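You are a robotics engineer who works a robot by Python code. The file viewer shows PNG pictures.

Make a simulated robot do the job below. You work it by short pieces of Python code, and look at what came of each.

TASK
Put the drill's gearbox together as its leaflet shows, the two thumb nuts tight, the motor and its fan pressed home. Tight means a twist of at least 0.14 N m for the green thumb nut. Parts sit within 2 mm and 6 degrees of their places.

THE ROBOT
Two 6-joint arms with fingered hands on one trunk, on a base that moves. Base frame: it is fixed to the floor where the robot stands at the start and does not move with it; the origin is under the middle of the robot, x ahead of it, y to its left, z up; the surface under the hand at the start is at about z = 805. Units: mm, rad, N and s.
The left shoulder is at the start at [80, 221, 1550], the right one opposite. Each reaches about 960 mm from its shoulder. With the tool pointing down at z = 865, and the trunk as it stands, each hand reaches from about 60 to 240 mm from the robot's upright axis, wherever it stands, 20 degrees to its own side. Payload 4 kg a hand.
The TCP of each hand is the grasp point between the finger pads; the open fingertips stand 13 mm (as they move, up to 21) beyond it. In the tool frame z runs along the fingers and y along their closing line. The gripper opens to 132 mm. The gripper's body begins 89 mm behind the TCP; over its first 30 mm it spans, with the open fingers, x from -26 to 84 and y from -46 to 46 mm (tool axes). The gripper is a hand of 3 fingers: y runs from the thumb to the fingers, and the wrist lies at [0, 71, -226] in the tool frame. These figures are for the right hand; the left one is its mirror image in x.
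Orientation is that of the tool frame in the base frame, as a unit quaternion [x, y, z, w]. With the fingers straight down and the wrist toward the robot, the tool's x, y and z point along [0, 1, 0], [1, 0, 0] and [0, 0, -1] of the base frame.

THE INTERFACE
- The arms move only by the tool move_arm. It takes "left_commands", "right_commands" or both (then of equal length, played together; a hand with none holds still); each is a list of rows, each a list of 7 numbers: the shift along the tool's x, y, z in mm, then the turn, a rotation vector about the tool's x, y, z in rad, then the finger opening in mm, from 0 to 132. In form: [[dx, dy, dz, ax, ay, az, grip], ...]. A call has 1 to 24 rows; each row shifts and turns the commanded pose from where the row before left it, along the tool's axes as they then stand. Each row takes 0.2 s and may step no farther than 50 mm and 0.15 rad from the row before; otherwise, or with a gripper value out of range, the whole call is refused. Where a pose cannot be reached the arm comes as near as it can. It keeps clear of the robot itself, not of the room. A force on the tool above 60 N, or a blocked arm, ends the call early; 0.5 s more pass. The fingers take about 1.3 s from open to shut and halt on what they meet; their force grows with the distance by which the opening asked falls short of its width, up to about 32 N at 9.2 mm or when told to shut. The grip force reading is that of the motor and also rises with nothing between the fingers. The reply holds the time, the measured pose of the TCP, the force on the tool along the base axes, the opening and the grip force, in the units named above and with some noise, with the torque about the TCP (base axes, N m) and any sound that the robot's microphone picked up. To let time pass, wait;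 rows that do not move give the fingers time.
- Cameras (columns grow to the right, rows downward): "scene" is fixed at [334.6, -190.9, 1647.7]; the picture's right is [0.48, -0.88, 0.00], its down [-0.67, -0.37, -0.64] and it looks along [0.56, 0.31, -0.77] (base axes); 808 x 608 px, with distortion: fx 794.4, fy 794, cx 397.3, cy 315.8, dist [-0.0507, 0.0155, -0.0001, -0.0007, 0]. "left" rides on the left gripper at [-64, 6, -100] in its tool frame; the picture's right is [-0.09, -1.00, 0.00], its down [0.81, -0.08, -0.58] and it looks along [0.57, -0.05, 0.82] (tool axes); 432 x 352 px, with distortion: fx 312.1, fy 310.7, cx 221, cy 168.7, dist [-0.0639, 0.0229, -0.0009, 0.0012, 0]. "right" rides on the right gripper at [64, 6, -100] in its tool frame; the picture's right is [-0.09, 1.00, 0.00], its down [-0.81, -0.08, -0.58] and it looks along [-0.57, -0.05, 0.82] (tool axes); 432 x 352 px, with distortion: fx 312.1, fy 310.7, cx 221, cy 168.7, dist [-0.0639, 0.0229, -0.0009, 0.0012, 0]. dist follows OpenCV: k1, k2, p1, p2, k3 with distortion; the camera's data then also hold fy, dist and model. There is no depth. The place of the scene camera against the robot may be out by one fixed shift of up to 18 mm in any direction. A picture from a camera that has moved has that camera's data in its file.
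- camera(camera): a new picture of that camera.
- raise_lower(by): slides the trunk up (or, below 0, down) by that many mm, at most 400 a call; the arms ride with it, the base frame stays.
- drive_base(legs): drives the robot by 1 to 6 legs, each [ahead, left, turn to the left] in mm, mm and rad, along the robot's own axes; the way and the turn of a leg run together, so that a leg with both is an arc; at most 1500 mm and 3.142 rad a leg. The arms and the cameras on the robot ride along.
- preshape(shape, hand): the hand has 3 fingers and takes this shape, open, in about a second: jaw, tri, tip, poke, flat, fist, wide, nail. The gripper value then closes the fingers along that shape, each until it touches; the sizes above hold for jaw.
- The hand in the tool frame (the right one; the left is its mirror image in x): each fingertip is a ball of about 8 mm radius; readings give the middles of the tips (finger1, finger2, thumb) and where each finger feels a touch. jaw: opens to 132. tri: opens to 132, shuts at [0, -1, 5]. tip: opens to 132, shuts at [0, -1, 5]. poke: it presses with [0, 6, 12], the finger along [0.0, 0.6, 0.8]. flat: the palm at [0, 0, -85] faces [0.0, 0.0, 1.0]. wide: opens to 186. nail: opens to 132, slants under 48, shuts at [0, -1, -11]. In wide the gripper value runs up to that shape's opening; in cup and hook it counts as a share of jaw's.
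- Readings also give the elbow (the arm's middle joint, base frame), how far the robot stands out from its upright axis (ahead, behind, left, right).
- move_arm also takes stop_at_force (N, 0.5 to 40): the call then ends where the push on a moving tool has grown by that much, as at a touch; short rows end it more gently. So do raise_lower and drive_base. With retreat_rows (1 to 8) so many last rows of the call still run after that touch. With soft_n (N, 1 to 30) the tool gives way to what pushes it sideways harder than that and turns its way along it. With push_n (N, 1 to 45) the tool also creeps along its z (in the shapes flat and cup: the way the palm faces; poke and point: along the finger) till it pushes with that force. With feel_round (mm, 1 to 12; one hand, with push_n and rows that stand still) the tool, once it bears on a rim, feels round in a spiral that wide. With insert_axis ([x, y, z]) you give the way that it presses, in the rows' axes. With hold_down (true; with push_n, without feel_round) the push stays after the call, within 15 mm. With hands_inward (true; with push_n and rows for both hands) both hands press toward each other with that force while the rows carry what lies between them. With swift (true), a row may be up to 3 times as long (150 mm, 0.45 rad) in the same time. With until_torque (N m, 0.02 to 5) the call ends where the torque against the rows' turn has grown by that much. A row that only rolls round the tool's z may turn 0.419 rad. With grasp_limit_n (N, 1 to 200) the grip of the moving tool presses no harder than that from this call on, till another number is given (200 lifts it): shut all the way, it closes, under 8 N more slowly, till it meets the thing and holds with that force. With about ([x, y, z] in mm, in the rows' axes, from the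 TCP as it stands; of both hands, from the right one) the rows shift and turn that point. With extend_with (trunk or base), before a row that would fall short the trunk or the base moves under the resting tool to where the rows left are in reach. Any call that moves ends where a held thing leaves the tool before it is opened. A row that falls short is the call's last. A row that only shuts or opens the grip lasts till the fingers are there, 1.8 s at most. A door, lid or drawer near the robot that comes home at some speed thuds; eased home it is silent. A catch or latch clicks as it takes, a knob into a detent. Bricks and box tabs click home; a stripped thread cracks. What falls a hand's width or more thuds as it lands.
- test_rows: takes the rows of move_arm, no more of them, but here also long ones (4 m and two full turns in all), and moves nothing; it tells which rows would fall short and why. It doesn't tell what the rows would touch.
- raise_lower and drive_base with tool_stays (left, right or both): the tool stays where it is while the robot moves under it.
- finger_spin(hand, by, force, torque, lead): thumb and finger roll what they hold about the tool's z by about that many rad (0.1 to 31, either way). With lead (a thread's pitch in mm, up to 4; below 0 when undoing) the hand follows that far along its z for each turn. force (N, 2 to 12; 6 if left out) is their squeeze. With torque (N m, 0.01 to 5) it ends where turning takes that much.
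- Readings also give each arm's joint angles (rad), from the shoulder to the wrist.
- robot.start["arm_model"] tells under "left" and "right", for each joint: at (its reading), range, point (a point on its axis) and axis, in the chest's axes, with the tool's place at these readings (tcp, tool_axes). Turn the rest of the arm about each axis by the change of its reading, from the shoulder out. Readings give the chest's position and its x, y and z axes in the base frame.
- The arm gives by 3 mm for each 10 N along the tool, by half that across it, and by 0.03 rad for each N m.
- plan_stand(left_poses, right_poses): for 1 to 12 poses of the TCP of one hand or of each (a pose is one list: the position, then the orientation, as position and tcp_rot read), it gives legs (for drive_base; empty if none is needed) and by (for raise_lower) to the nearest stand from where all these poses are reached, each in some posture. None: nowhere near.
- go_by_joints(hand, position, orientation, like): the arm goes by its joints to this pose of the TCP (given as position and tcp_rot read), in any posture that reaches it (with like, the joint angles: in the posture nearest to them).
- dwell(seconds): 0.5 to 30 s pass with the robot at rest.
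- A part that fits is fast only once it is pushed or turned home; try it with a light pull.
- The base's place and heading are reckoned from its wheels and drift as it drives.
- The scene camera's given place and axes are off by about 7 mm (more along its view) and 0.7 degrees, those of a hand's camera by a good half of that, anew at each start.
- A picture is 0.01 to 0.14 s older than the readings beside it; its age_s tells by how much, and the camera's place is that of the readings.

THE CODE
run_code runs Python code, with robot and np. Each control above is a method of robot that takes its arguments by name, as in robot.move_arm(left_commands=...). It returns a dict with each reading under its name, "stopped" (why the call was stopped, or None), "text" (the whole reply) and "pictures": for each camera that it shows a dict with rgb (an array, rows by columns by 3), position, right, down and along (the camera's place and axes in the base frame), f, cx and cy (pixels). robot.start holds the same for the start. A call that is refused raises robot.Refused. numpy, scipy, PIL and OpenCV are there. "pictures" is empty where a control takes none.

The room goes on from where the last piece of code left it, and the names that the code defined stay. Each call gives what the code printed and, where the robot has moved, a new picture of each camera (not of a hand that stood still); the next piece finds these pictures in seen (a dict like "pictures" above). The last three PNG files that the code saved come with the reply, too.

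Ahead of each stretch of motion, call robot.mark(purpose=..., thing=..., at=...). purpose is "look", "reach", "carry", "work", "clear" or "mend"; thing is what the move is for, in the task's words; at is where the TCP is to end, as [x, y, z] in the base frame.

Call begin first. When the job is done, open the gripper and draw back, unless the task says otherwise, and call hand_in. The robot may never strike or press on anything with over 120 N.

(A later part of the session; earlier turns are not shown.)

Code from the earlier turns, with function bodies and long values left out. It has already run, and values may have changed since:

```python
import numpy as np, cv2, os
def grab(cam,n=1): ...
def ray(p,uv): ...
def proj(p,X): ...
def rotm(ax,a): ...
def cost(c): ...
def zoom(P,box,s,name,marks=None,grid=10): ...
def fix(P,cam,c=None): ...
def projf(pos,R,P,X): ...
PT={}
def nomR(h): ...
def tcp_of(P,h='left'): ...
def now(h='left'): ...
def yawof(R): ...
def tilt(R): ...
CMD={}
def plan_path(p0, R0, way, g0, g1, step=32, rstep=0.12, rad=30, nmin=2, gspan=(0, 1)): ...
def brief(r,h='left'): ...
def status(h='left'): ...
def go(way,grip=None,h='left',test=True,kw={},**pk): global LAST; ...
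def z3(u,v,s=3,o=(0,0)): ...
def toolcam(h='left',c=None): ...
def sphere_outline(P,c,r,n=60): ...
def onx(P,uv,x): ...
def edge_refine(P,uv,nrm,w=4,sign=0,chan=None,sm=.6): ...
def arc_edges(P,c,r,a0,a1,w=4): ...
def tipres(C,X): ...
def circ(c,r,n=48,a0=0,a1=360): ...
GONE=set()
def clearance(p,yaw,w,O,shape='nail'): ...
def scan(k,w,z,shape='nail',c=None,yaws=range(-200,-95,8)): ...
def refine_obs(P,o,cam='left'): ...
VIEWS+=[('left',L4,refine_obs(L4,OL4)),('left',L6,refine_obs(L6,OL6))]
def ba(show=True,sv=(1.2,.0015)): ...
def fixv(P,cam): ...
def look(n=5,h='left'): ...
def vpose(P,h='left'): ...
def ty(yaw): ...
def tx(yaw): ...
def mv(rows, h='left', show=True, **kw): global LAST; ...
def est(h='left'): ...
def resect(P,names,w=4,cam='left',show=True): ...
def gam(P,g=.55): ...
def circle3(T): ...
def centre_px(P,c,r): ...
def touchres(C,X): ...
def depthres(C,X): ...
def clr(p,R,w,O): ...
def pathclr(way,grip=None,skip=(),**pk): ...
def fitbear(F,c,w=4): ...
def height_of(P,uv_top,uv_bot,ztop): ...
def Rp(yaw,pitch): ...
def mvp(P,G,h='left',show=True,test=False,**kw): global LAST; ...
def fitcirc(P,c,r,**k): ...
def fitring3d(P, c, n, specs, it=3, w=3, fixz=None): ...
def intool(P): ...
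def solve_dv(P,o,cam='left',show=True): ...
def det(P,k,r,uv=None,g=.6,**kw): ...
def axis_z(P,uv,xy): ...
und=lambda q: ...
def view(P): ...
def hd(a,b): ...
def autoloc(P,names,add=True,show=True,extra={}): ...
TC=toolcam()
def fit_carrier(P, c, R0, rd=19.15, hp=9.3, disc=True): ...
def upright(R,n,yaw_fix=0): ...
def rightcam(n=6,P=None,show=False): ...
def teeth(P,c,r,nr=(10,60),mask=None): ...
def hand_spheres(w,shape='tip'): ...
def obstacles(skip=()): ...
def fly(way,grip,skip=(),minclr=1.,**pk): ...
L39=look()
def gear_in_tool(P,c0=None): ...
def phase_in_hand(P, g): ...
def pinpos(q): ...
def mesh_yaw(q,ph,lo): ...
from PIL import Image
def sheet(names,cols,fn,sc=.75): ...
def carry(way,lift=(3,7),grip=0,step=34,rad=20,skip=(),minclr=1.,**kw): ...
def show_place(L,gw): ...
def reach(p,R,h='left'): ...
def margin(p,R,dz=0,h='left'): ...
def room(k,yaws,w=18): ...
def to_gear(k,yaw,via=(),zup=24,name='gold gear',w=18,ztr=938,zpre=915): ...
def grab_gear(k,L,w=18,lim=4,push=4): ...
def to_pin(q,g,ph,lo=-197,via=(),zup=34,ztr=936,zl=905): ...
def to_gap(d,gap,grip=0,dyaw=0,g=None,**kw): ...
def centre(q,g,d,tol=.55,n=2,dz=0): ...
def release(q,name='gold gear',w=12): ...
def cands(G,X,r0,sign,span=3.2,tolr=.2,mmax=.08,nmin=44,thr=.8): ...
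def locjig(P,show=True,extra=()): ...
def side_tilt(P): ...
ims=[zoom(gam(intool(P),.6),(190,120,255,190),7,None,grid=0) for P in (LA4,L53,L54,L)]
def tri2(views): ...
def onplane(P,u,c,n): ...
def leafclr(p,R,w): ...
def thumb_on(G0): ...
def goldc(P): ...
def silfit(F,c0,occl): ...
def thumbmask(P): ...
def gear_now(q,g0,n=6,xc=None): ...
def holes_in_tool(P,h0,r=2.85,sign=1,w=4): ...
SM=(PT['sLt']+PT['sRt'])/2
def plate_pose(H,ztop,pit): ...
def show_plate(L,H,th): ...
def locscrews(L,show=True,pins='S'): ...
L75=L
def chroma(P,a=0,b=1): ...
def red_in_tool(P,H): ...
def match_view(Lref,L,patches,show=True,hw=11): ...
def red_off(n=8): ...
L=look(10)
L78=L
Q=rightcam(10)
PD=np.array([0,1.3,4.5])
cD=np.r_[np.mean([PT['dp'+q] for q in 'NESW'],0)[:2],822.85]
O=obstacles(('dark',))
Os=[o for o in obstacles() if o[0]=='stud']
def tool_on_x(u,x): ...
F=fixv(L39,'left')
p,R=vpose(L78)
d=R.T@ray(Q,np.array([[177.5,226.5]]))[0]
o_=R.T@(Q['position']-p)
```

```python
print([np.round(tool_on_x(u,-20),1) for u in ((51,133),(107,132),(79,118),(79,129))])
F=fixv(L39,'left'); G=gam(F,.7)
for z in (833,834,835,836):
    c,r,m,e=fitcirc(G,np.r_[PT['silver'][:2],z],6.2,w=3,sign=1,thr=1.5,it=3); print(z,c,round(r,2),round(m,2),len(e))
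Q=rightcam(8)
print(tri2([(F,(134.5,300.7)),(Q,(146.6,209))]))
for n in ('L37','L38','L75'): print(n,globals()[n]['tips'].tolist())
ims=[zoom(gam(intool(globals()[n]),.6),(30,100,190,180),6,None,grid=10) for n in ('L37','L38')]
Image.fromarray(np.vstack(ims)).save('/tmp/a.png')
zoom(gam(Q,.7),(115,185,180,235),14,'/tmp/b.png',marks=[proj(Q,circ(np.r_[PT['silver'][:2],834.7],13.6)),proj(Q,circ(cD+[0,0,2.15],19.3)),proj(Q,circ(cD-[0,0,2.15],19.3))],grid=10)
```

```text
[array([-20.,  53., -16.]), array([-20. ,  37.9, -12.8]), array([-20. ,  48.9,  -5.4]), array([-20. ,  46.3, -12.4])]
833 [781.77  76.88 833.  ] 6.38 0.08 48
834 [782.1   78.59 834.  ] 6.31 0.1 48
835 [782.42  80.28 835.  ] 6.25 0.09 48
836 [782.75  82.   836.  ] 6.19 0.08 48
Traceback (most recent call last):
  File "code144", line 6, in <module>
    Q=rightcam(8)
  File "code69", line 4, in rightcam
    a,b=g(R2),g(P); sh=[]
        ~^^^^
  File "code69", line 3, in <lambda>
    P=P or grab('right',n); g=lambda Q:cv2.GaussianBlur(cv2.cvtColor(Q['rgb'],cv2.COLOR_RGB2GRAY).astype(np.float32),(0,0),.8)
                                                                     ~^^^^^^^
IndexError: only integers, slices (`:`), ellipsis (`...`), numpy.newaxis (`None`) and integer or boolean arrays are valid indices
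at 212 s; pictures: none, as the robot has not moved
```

```python
rv=[v[1] for v in VIEWS if v[0]=='right']; print(len(rv),[np.round(v['position'],1) for v in rv],np.round(Q['position'],2))
cand=[v for v in rv if np.allclose(fixv(v,'right')['position'],Q['position'],atol=1e-6)]; print(len(cand))
RREF=cand[0] if cand else None
RQ=dict(Q)
def rightcam(n=6,P=None,show=False):
    P=P or grab('right',n); g=lambda Q:cv2.GaussianBlur(cv2.cvtColor(Q['rgb'],cv2.COLOR_RGB2GRAY).astype(np.float32),(0,0),.8)
    Q=fixv(RREF,'right') if RREF is not None else dict(RQ)
    a,b=g(Q),g(P); sh=[]
    for (u0,v0,u1,v1) in ((240,280,275,315),(296,198,330,228),(228,248,262,282),(275,192,300,228)):
        Wm=np.float32([[1,0,u0],[0,1,v0]])
        try: cc,Wm=cv2.findTransformECC(a[v0:v1,u0:u1],b,Wm,cv2.MOTION_TRANSLATION,(3,60,1e-5),None,1); sh.append((Wm[0,2]-u0,Wm[1,2]-v0))
        except Exception: pass
    s=np.median(sh,0); Q['rgb']=P['rgb']; Q['cx']=Q['cx']+s[0]; Q['cy']=Q['cy']+s[1]
    if show: print(np.round(sh,2).tolist())
    return Q
Q=rightcam(8,show=True); print(Q['cx']-RQ['cx'],Q['cy']-RQ['cy'])
print(tri2([(F,(134.5,300.7)),(Q,(146.6,209))]))
for n in ('L37','L38','L75'): print(n,globals()[n]['tips'].tolist())
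ims=[zoom(gam(intool(globals()[n]),.6),(30,100,190,180),6,None,grid=10) for n in ('L37','L38')]
Image.fromarray(np.vstack(ims)).save('/tmp/a.png')
zoom(gam(Q,.7),(115,185,180,235),14,'/tmp/b.png',marks=[proj(Q,circ(np.r_[PT['silver'][:2],834.7],13.6)),proj(Q,circ(cD+[0,0,2.15],19.3)),proj(Q,circ(cD-[0,0,2.15],19.3))],grid=10)
```

```text
1 [array([ 625.3, -254. , 1017.2])] [ 625.69 -255.59 1016.14]
1
[[-0.800000011920929, 0.07999999821186066], [-0.800000011920929, 0.05999999865889549], [-0.75, 0.6100000143051147], [-0.8399999737739563, 0.10999999940395355]]
-0.00793457 -0.00088500977
(array([781.96,  79.74, 834.48]), np.float64(0.44534548520005945))
L37 [[-12.2, 24.2, 4.9], [11.7, 22.8, 5.0], [0.0, -24.8, 4.2]]
L38 [[-12.2, 28.3, 4.7], [12.4, 28.4, 4.5], [0.0, -29.4, 4.0]]
L75 [[-12.0, 32.9, 5.3], [12.0, 31.4, 5.3], [0.2, -29.3, 3.7]]
at 212 s; pictures: a.png, b.png
```

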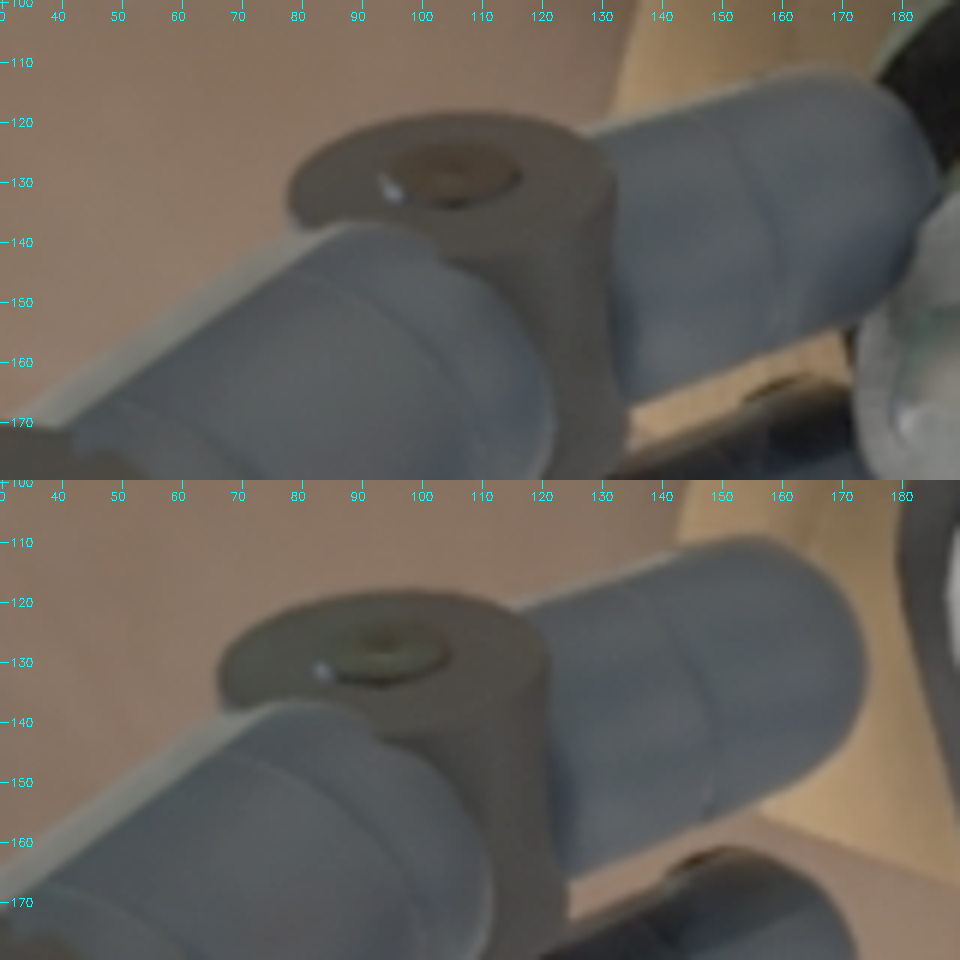

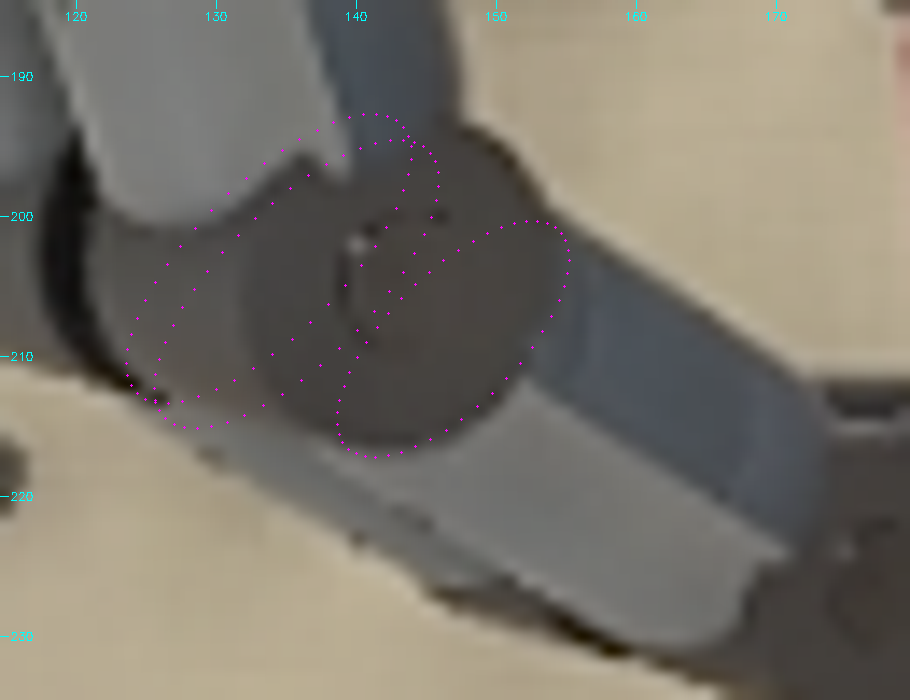

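```python
def hand_spheres(w,shape='tip'):
    S=[]
    for x,sg,r in ((-12,1,7.8),(12,1,7.8),(0,-1,8.7)):
        y0=w/2+8.3; k=np.clip((w-45)/85,0,1)
        ch=[(y0,5 if sg>0 else 3.9,r),(y0+(13.6 if sg>0 else 10)*(1-k),(-12.4 if sg>0 else -14)-6*k,r+1.0),((53 if sg>0 else 50)+(w-30)*.24,-43,11.8),(32,-92,12)]
        for a,b in zip(ch[:-1],ch[1:]):
            for t in np.linspace(0,1,7): v=np.array(a)*(1-t)+np.array(b)*t; S.append((x,sg*v[0],v[1],v[2]))
    S+=[(-66,8,-100,24),(-45,3,-110,12)]+[(x,y,-109,20) for x in (-8,8) for y in (-26,0,26)]
    return np.array(S)
_obst1=obstacles
def obstacles(skip=()):
    return [(k,np.array([782,79.7]),13.6,834.5) if k=='cupS' else (k,c,r,z) for k,c,r,z in _obst1(skip)]
Rk=Rp(-113,-1.4); pT=cD-Rk@PD; p0,R0_=CMD['left']
way=[(np.r_[p0[:2],934],R0_),(np.r_[p0[:2]+[0,60],934],Rp(-175,-1)),(pT+[-10,-25,82],Rp(-130,-1.4)),(pT+[0,0,55],Rp(-116,-1.4)),(pT+[0,0,30],Rk)]
P,gs=plan_path(p0,R0_,way,56,42,step=32,rad=22); print([margin(p,R) for p,R in P])
robot.mark(purpose='reach',thing='dark carrier',at=[float(x) for x in pT])
fly(way,42,step=32,rad=22,gspan=(.25,.7))
L=look(8); o=autoloc(L,['dpN','dpE','dpS','dpW','w3','w4','w2','nutB','rAN','blueF']); L79=L
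F=fixv(L,'left'); zoom(gam(F,.7),(100,0,360,260),4,'/tmp/a.png',marks=[proj(F,circ(cD+[0,0,2.15],19.3))],grid=20)
```

```text
[0.56, 0.54, 0.52, 0.47, 0.42, 0.38, 0.35, 0.31, 0.28, 0.25, 0.21, 0.18, 0.15, 0.14, 0.13, 0.14, 0.15]
rows 17 min clearance (14.9, 'darkpin')
t 216.3 stop: None | F [0.9, 0.4, 1.1] T [0.04, 0.01, -0.01] w 42.3 ff 0.1
   left_fingertips: [[-11.6, 28.7, 4.6], [11.9, 28.7, 4.6], [-0.4, -30.2, 3.6]]
tcp [802.94 140.65 859.3 ] yaw -113.01 tilt [-0.64 -1.06] | cmd [803.69 142.18 857.32] -113.00
loc ['dpE', 'dpS', 'dpW', 'w3', 'w4', 'blueF'] dv-prior [-1.57 -0.51  0.45] [ 0.05  0.03 -0.  ] res 0.51 tcp [801.4  139.66 858.9 ]
rejected [('dpN', 1.98, 0.05, 48), ('w2', 9.43, 0.46, 21), ('nutB', 1.48, 0.06, 22)]
at 216 s; pictures: scene, left, a.png
```

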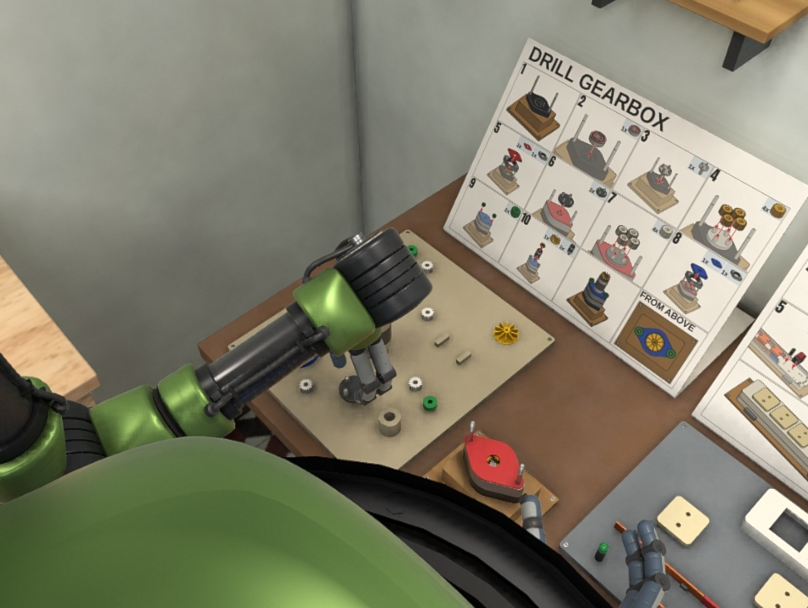

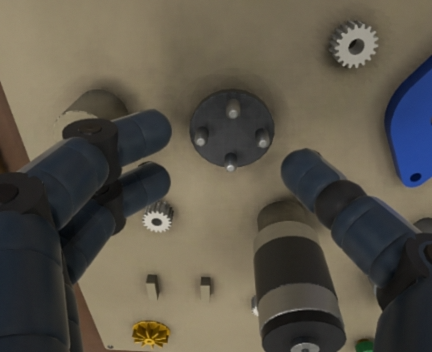

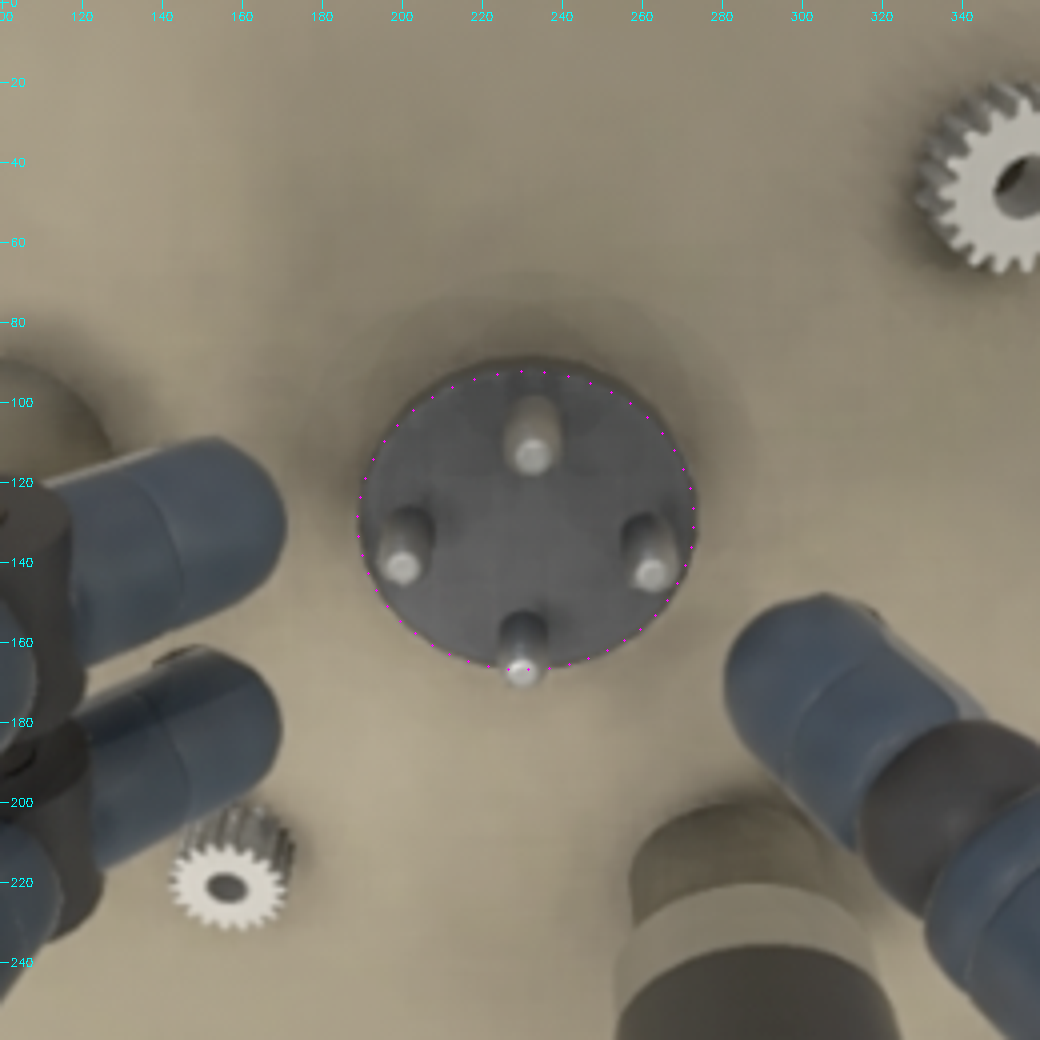

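```python
p,R=vpose(L79); d=cD-(p+R@PD); print(d); d[:2]*=.8; w=42
mv([((d[0]*.7,d[1]*.7,d[2]*.25),w),((d[0]*.3,d[1]*.3,d[2]*.38),w),((0,0,d[2]*.25),w),((0,0,d[2]*.12),w)])
L=look(8); o=autoloc(L,['dpN','dpE','dpS','dpW','w3','w4','w2','nutB','rAN','blueF'],add=False); L80=L
p,R=vpose(L); print('disc middle in tool',R.T@(cD-p),'want',PD)
```

```text
[  2.31   2.49 -31.58]
t 217.9 stop: None | F [0.9, -0.2, -0.3] T [-0.01, 0.02, -0.02] w 42.3 ff 0.0
   left_fingertips: [[-11.6, 28.7, 4.6], [11.9, 28.7, 4.6], [-0.4, -30.2, 3.6]]
   est [805.42 142.88 826.09] moved [  2.46   2.7  -32.36] cmd [805.54 144.17 825.74] yaw -113.00
loc ['dpE', 'dpW', 'w3', 'w4'] dv-prior [-0.89 -0.44  1.37] [ 0.07  0.   -0.  ] res 0.61 tcp [804.53 142.44 827.46]
rejected [('dpN', 2.07, 0.07, 48), ('dpS', 2.01, 0.11, 48), ('nutB', 2.13, 0.15, 32)]
disc middle in tool [-0.65  1.89  4.65] want [0.  1.3 4.5]
at 218 s; pictures: scene, left
```

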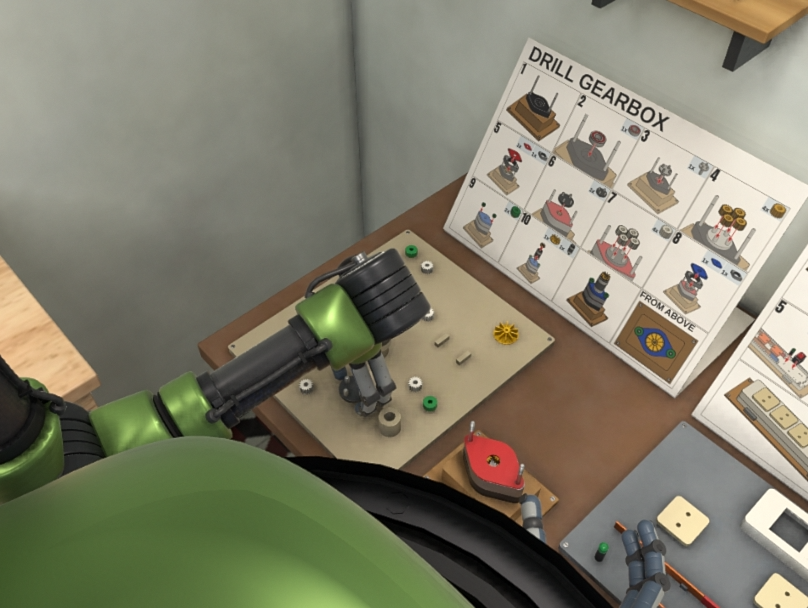

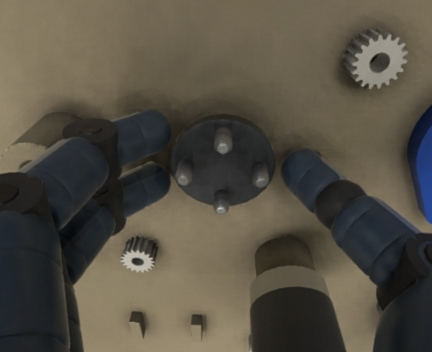

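```python
mv([((0,0,0),0),((0,0,0),0)],grasp_limit_n=7)
L=look(10); L81=L
def car_in_tool(P,c0,R0):
    c,Rc_,I,res=fit_carrier(intool(P),c0,R0); ax=Rc_[:,2]
    print('pins centre',c,'axis tilt deg',np.degrees(ax[:2]),'yaw in tool',np.degrees(np.arctan2(Rc_[1,0],Rc_[0,0])).round(1),I,round(res,2)); return c,Rc_
p,R=vpose(L80); c0=R.T@(np.r_[cD[:2],834.1]-p); RK0=R.T@rotm((0,0,1),np.radians(71.2)); print(c0,np.degrees(RK0[:2,2]),np.degrees(np.arctan2(RK0[1,0],RK0[0,0])))
cK,RKt=car_in_tool(L,c0+[.4,-.4,0],RK0)
T=intool(L); loc=np.array([[13.53,0,0],[0,13.53,0],[-13.53,0,0],[0,-13.53,0]])
zoom(gam(T,.7),(140,90,320,240),6,'/tmp/a.png',marks=[proj(T,circ(cK+RKt@q,1.6)) for q in loc],grid=10)
```

```text
t 219.1 stop: None | F [-0.1, -0.4, 0.0] T [0.02, 0.03, -0.01] w 32.6 ff 5.6
   left_mean force: [-0.16, 0.29, 0.27]
   left_fingertips: [[-12.2, 24.8, 4.2], [11.3, 25.0, 5.5], [-0.4, -23.4, 4.1]]
   left_touch: [[-8.2, 20.5, 4.6], [7.6, 19.1, 5.3], [-1.2, -16.9, 4.5]]
   est [805.38 142.87 826.  ] moved [-0.05 -0.01 -0.1 ] cmd [805.54 144.17 825.74] yaw -113.00
[-0.7   2.11 -6.59] [-0.22  1.11] -94.20481364247081
pins centre [-0.89  2.46 -7.26] axis tilt deg [-2.87  2.46] yaw in tool -93.9 [3] 0.23
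at 219 s; pictures: scene, left, a.png
```

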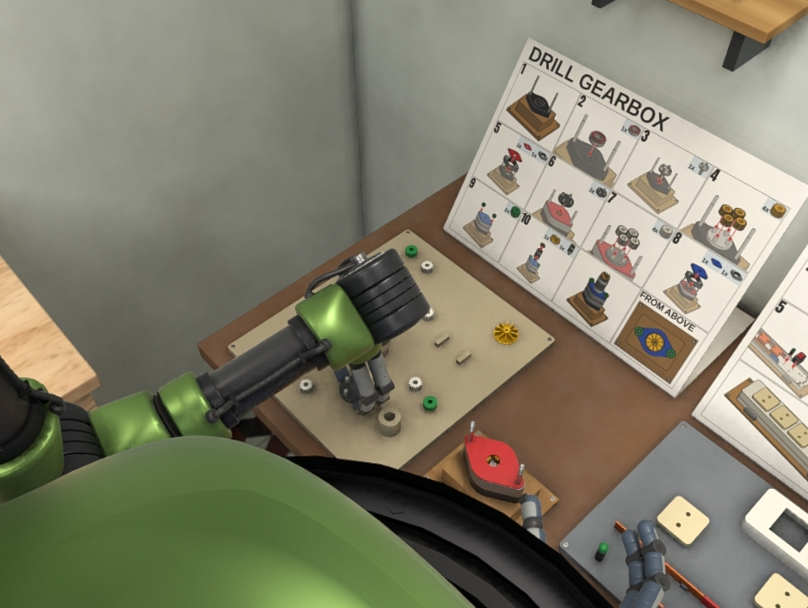

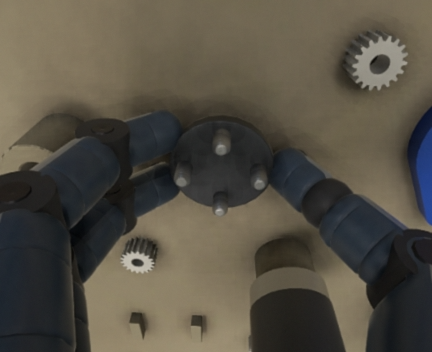

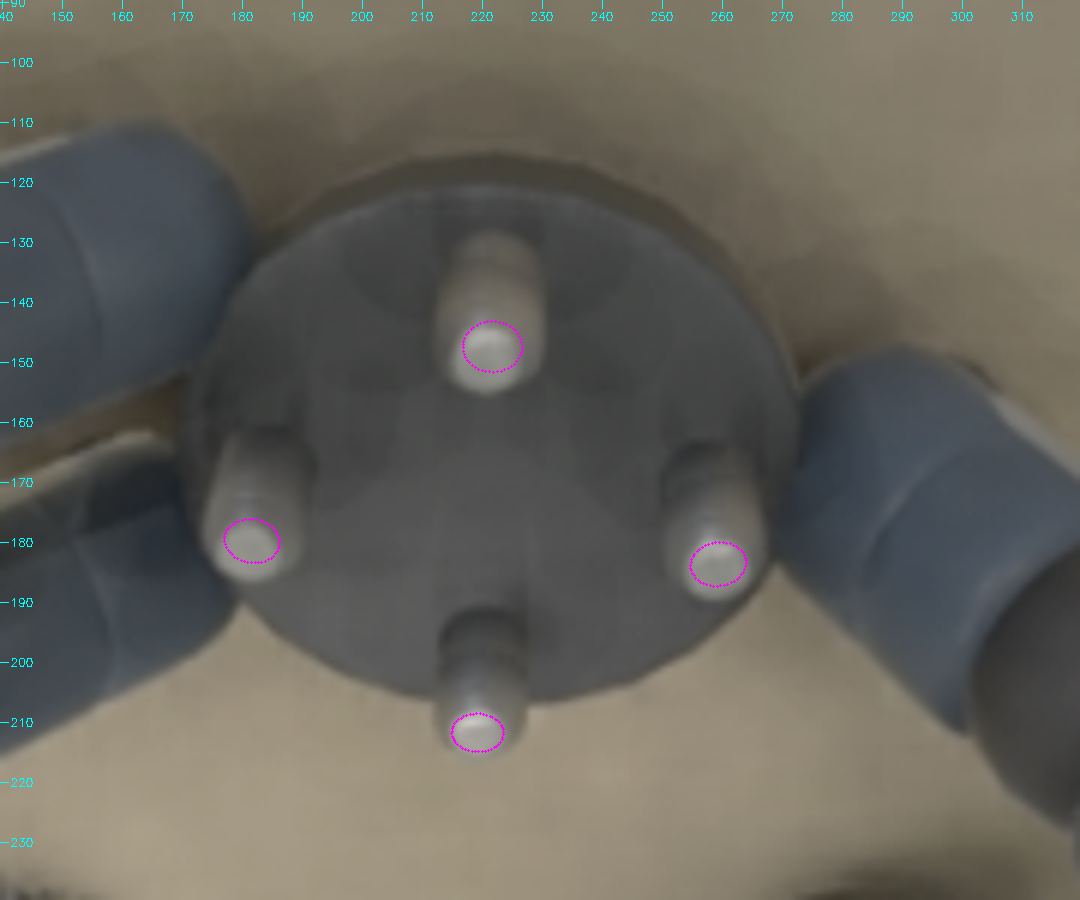

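```python
cK=np.array([-.7,2.4,-6.9]); RKt=RK0.copy(); sunb=cK-24.6*RKt[:,2]; print(sunb)
Rk2=Rp(-203,-1.4); HOLE=np.array([766.25,-61.1,870.8]); pT=HOLE-Rk2@sunb; p0,R0_=CMD['left']; print(pT)
way=[(np.r_[p0[:2],872],R0_),(np.r_[p0[:2]+[-3,-30],905],Rp(-128,-1.4)),(np.r_[pT[:2]+[8,75],936],Rp(-178,-1.4)),(np.r_[pT[:2],936],Rk2),(pT+[0,0,10],Rk2)]
P,gs=plan_path(p0+[0,0,10],R0_,way,0,0,step=34,rad=20); print([margin(p,R) for p,R in P]); print(np.round([np.r_[p+R@sunb,np.linalg.norm((p+R@sunb-PT['sLt'])[:2])] for p,R in P],0).tolist())
robot.mark(purpose='carry',thing='dark carrier',at=[float(x) for x in pT-[0,0,5.5]])
carry(way,skip=('dark',),step=34); GONE.add('dark')
L=look(10); L82=L; o=locjig(L); cK2,RKt2=car_in_tool(L,cK,RKt)
F=fixv(L,'left'); p,R=vpose(L); sw=p+R@sunb; print('sun bottom - hole',sw-HOLE)
Q=rightcam(10)
zoom(gam(F,.7),(120,0,340,260),4,'/tmp/a.png',marks=[proj(F,circ(PT['sLt'],1.5)),proj(F,circ(HOLE,7.2))]+[proj(intool(L),circ(cK+RKt@q,1.6)) for q in loc],grid=20)
zoom(gam(Q,.7),(150,130,260,230),9,'/tmp/b.png',marks=[proj(Q,circ(HOLE,7.2)),proj(Q,circ(sw,6.2))]+[proj(Q,circ(p+R@(cK+RKt@q),1.6)) for q in loc],grid=10)
```

```text
[-0.61  1.92 17.7 ]
[768.18 -62.58 888.44]
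[0.18, 0.14, 0.12, 0.14, 0.16, 0.19, 0.23, 0.27, 0.3, 0.34, 0.37, 0.4, 0.44, 0.45, 0.38, 0.32, 0.29, 0.3, 0.31]
[[804.0, 142.0, 828.0, 172.0], [804.0, 142.0, 843.0, 171.0], [803.0, 136.0, 861.0, 166.0], [802.0, 126.0, 873.0, 155.0], [800.0, 113.0, 885.0, 142.0], [797.0, 100.0, 891.0, 129.0], [793.0, 86.0, 895.0, 115.0], [790.0, 73.0, 900.0, 101.0], [786.0, 60.0, 904.0, 88.0], [783.0, 46.0, 908.0, 74.0], [779.0, 33.0, 912.0, 60.0], [776.0, 20.0, 916.0, 47.0], [773.0, 3.0, 918.0, 31.0], [771.0, -17.0, 918.0, 13.0], [769.0, -36.0, 918.0, 12.0], [767.0, -52.0, 918.0, 26.0], [766.0, -61.0, 905.0, 35.0], [766.0, -61.0, 890.0, 36.0], [766.0, -61.0, 881.0, 36.0]]
rows 21 min clr (10.9, 'cupS')
t 223.9 stop: None | F [-0.1, -0.3, -0.4] T [-0.03, 0.03, -0.01] w 31.9 ff 6.7
   left_fingertips: [[-12.2, 24.8, 4.2], [12.5, 24.0, 4.5], [-0.4, -23.4, 4.1]]
   left_touch: [[-9.1, 18.6, 5.2], [8.2, 18.6, 4.6], [-0.5, -17.4, 4.4]]
   est [767.4  -63.99 899.03] moved [ -37.98 -206.86   73.03] cmd [768.18 -62.58 898.44] yaw -202.89 tilt [-1.05  0.58]
loc ['sLt'] dv-prior [-0.45  0.79 -0.19] [ 0.01  0.   -0.  ] res 0.02 tcp [766.95 -63.19 898.84]
Traceback (most recent call last):
  File "code148", line 5, in car_in_tool
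    c,Rc_,I,res=fit_carrier(intool(P),c0,R0); ax=Rc_[:,2]
                ~~~~~~~~~~~^^^^^^^^^^^^^^^^^
  File "code65", line 18, in fit_carrier
    s=least_squares(f,x,loss='cauchy'); x=s.x
  File "code65", line 14, in f
    Rk=Rot.from_rotvec(y[3:]).as_matrix()@R0; out=[((proj(G,y[:3]+loc[I]@Rk.T)-np.array(U))/.2).ravel()]
                                                     ~~~~^^^^^^^^^^^^^^^^^^^^^
  File "code2", line 25, in proj
    uv=uv.reshape(-1,2); return uv[0] if X.ndim==1 else uv
       ^^^^^^^^^^
AttributeError: 'NoneType' object has no attribute 'reshape'
at 224 s; pictures: scene, left
```

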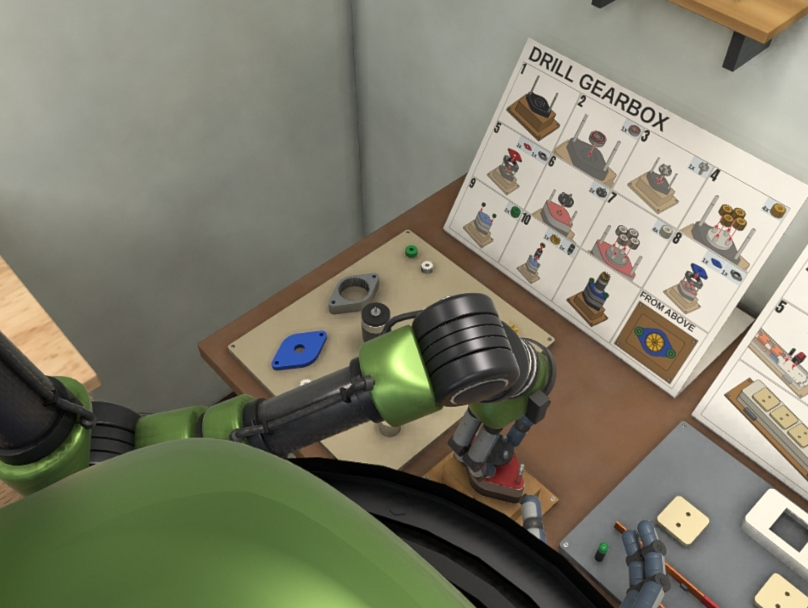

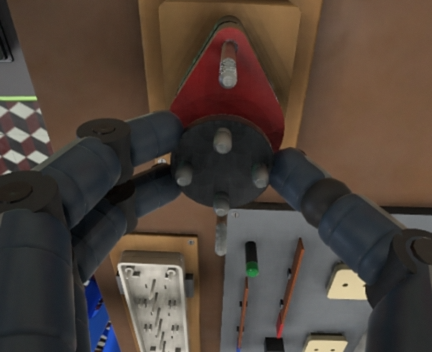

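```python
L=L82; F=fixv(L,'left'); p,R=vpose(L); sw=p+R@sunb; print('sun bottom - hole',sw-HOLE)
Q=rightcam(10); T=intool(L)
zoom(gam(F,.6),(140,20,320,240),4.6,'/tmp/a.png',marks=[proj(F,circ(PT['sLt'],1.5)),proj(F,circ(np.r_[PT['sLt'][:2],870.8],6.9))]+[proj(T,circ(cK+RKt@q,1.6)) for q in loc]+[proj(T,circ(cK+[0,0,9.1],19.3))],grid=20)
zoom(gam(Q,.6),(150,130,260,230),9,'/tmp/b.png',marks=[proj(Q,circ(HOLE,7.2)),proj(Q,circ(sw,6.2))]+[proj(Q,circ(p+R@(cK+RKt@q),1.6)) for q in loc],grid=10)
```

```text
sun bottom - hole [-1.16 -0.61 10.39]
at 224 s; pictures: a.png, b.png
```

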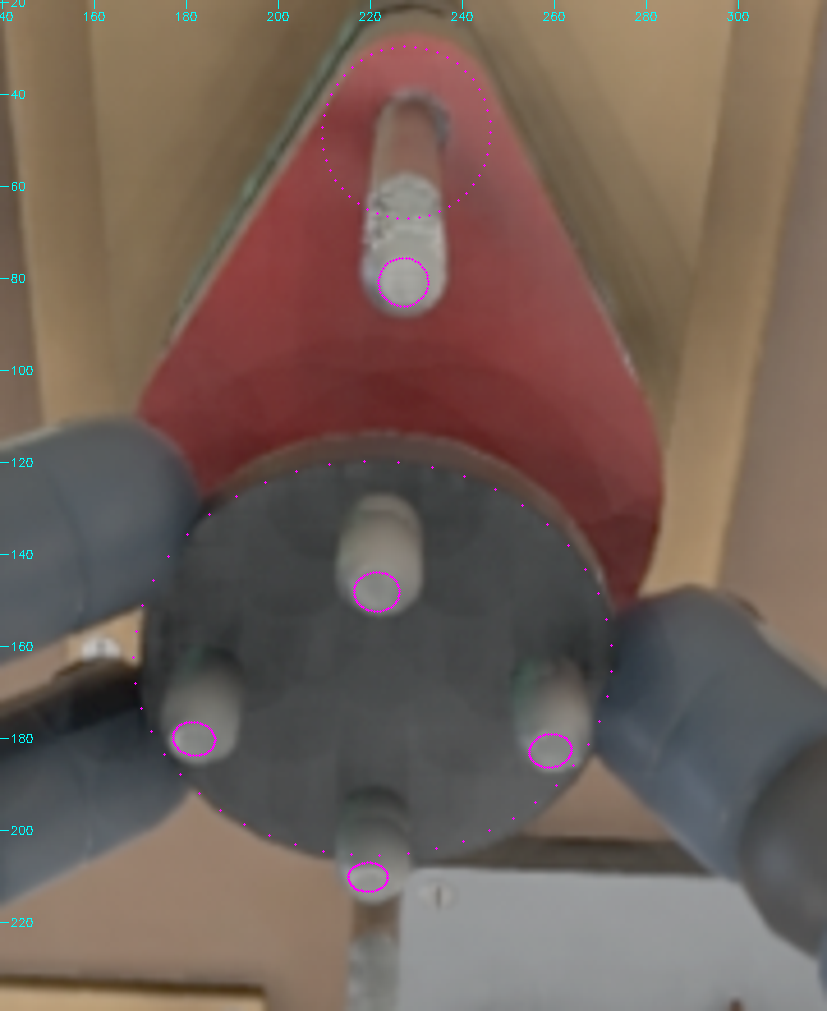

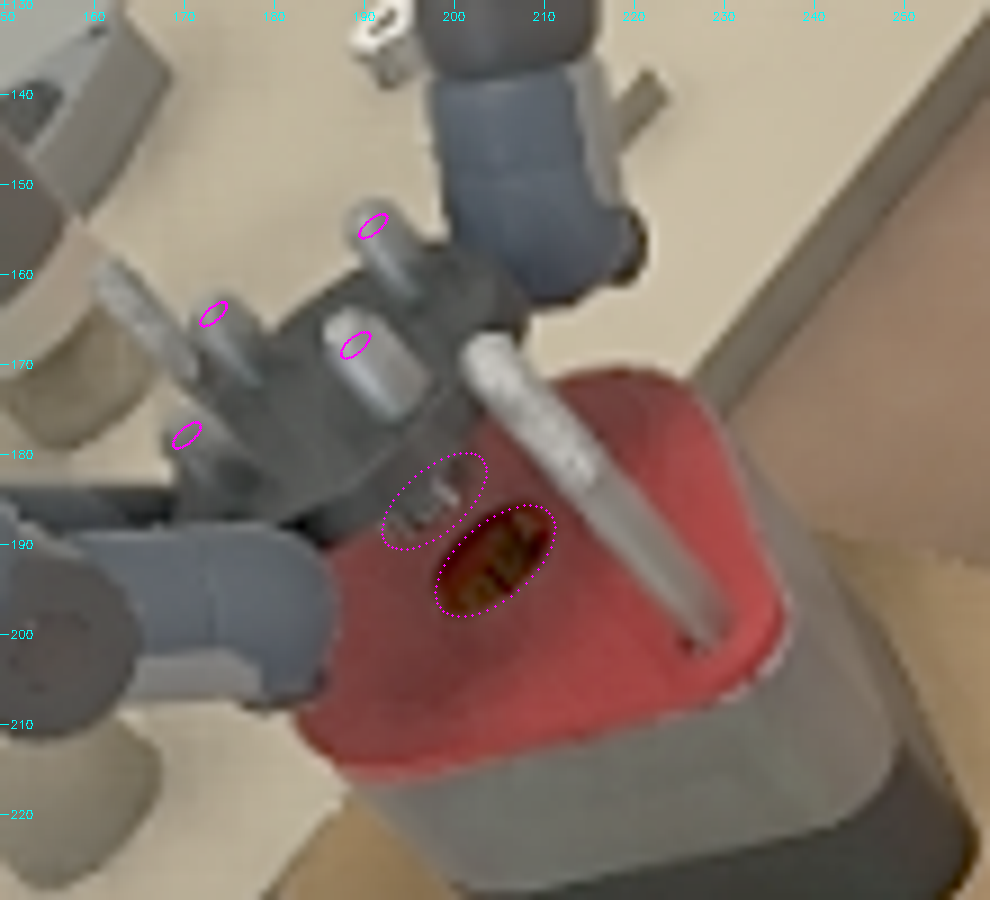

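```python
robot.mark(purpose='work',thing='dark carrier',at=[768.,-62.6,883.])
mv([((.5,.2,-3.5),0),((.3,.15,-4),0),((0,0,-2.5),0),((0,0,-2),0),((0,0,-2),0),((0,0,-1.5),0),((0,0,-1.2),0),((0,0,-1),0)],stop_at_force=3)
L=look(10); L83=L; o=locjig(L); F=fixv(L,'left'); p,R=vpose(L); sw=p+R@sunb; print('sun bottom - hole',sw-HOLE)
Q=rightcam(10); T=intool(L)
zoom(gam(F,.6),(140,20,320,240),4.6,'/tmp/a.png',marks=[proj(F,circ(PT['sLt'],1.5)),proj(F,circ(np.r_[PT['sLt'][:2],870.8],6.9))]+[proj(T,circ(cK+RKt@q,1.6)) for q in loc]+[proj(T,circ(cK+[0,0,9.1],19.3))],grid=20)
zoom(gam(Q,.6),(150,130,260,230),9,'/tmp/b.png',marks=[proj(Q,circ(p+R@(cK+RKt@q),1.6)) for q in loc],grid=10)
```

```text
t 226.0 stop: stopped in row 8 (left hand): the force on the tool changed by as much as was asked; the commanded pose now lies on the row's line, as far along as the tool got | F [-0.4, 0.1, -1.7] T [0.02, 0.0, 0.0] w 30.8 ff 6.6
   left_fingertips: [[-11.6, 22.5, 4.8], [11.7, 23.7, 4.8], [0.3, -21.5, 4.0]]
   left_touch: [[-8.9, 18.8, 5.3], [8.2, 19.2, 3.8], [-0.8, -16.9, 4.7]]
   stopped in row 8 (left hand): the force on the tool changed by as much as was asked; the commanded pose now lies on the row's line, as far along as the tool got
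   est [768.43 -63.02 885.69] moved [  1.03   0.97 -13.34] cmd [768.43 -63.02 885.69] yaw -202.74
loc ['sLt'] dv-prior [-0.25  1.29 -0.38] [ 0.01  0.   -0.  ] res 0.03 tcp [768.18 -61.73 885.3 ]
sun bottom - hole [ 0.06  0.85 -3.14]
at 226 s; pictures: scene, left, a.png, b.png
```

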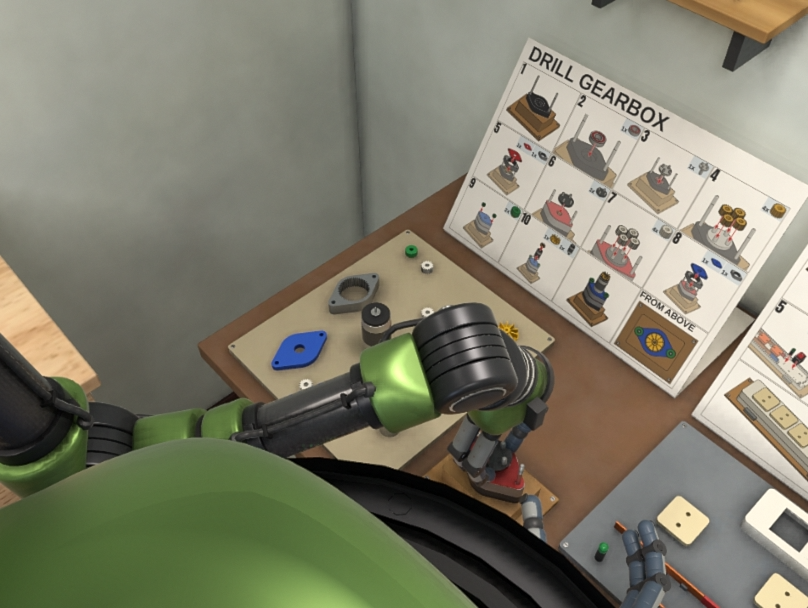

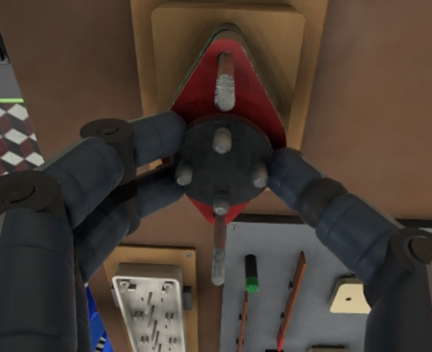

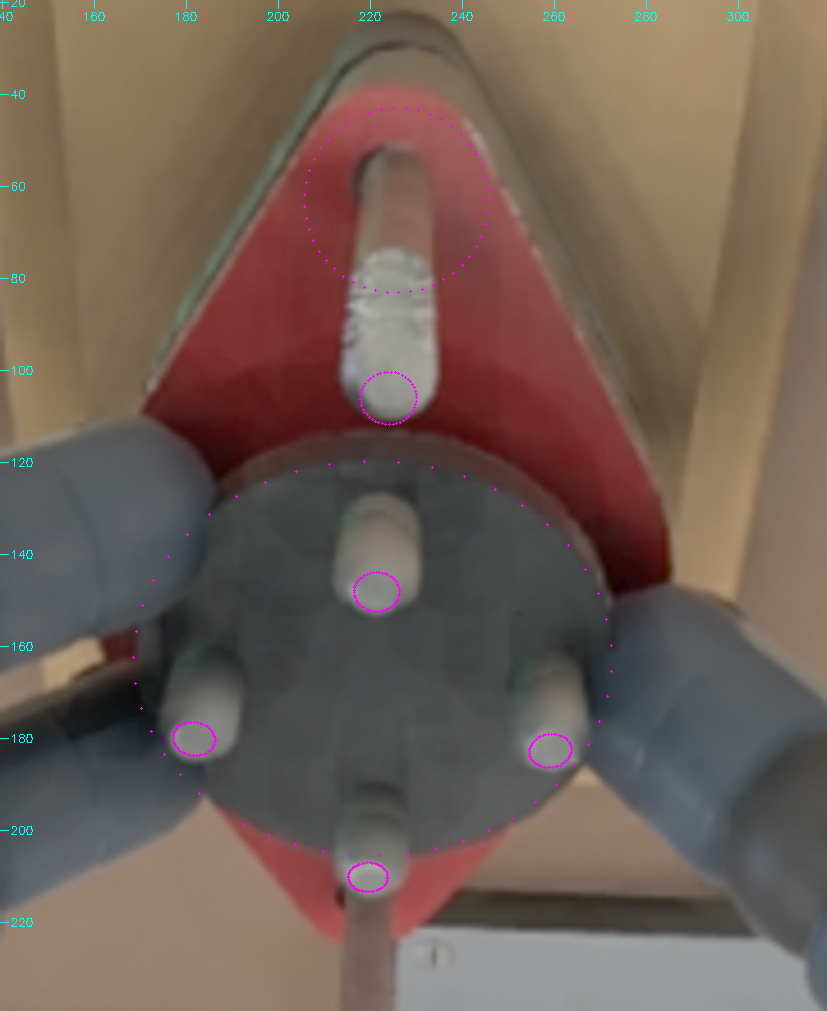

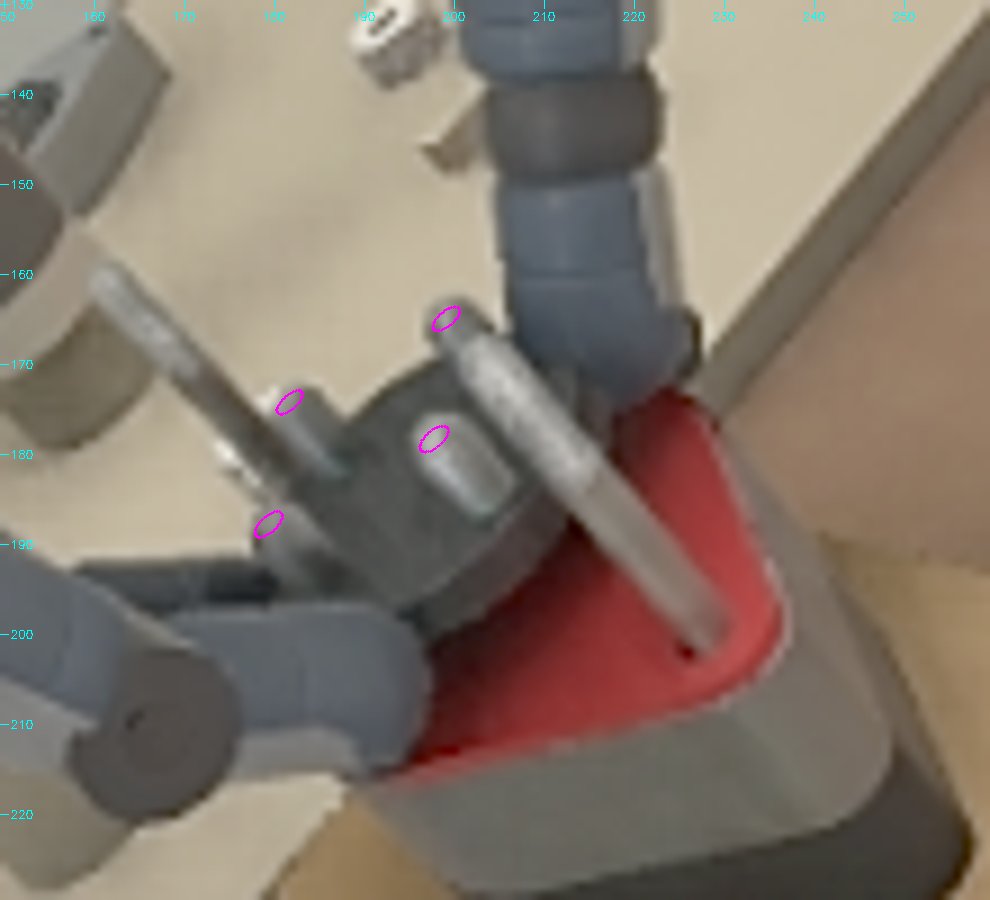

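```python
mv([((0,-.5,0),0),((0,0,0),0)])
robot.mark(purpose='clear',thing='dark carrier',at=[768.,-62.6,936.])
mv([((0,0,.3),42),((0,0,0),42)])
L=look(10); L84=L; o=locjig(L); F=fixv(L,'left'); Q=rightcam(10)
cs=np.array([766.25,-61.1,870.8+4.3+9.2]); Rs=rotm((0,0,1),np.radians(71.3))
zoom(gam(F,.6),(140,20,320,240),4.6,'/tmp/a.png',marks=[proj(F,circ(PT['sLt'],1.5))]+[proj(F,circ(cs+Rs@q,1.6)) for q in loc]+[proj(F,circ(cs-[0,0,9.2],19.3))],grid=20)
zoom(gam(Q,.6),(160,140,260,230),10,'/tmp/b.png',marks=[proj(Q,circ(cs+Rs@q,1.6)) for q in loc]+[proj(Q,circ(cs-[0,0,9.2],19.3))],grid=10)
```

```text
t 226.5 stop: None | F [0.1, 0.3, -0.3] T [0.0, 0.0, -0.01] w 30.8 ff 7.1
   left_fingertips: [[-11.6, 22.5, 4.8], [11.7, 23.7, 4.8], [0.3, -21.5, 4.0]]
   left_touch: [[-8.6, 18.9, 4.7], [8.6, 19.5, 3.9], [-0.1, -16.4, 3.9]]
   est [768.39 -64.4  886.11] moved [-0.04 -1.38  0.42] cmd [768.43 -63.52 885.69] yaw -202.72
t 227.7 stop: None | F [-0.2, -0.6, 0.4] T [-0.01, 0.0, 0.03] w 42.1 ff 0.1
   left_fingertips: [[-11.9, 27.8, 5.0], [11.4, 29.0, 4.3], [-0.2, -30.8, 3.8]]
   est [768.4  -64.51 886.42] moved [ 0.   -0.11  0.3 ] cmd [768.43 -63.52 885.99] yaw -202.72
loc ['sLt'] dv-prior [-0.73  1.35 -0.32] [ 0.01  0.01 -0.  ] res 0.03 tcp [767.67 -63.16 886.1 ]
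at 228 s; pictures: scene, left, a.png, b.png
```

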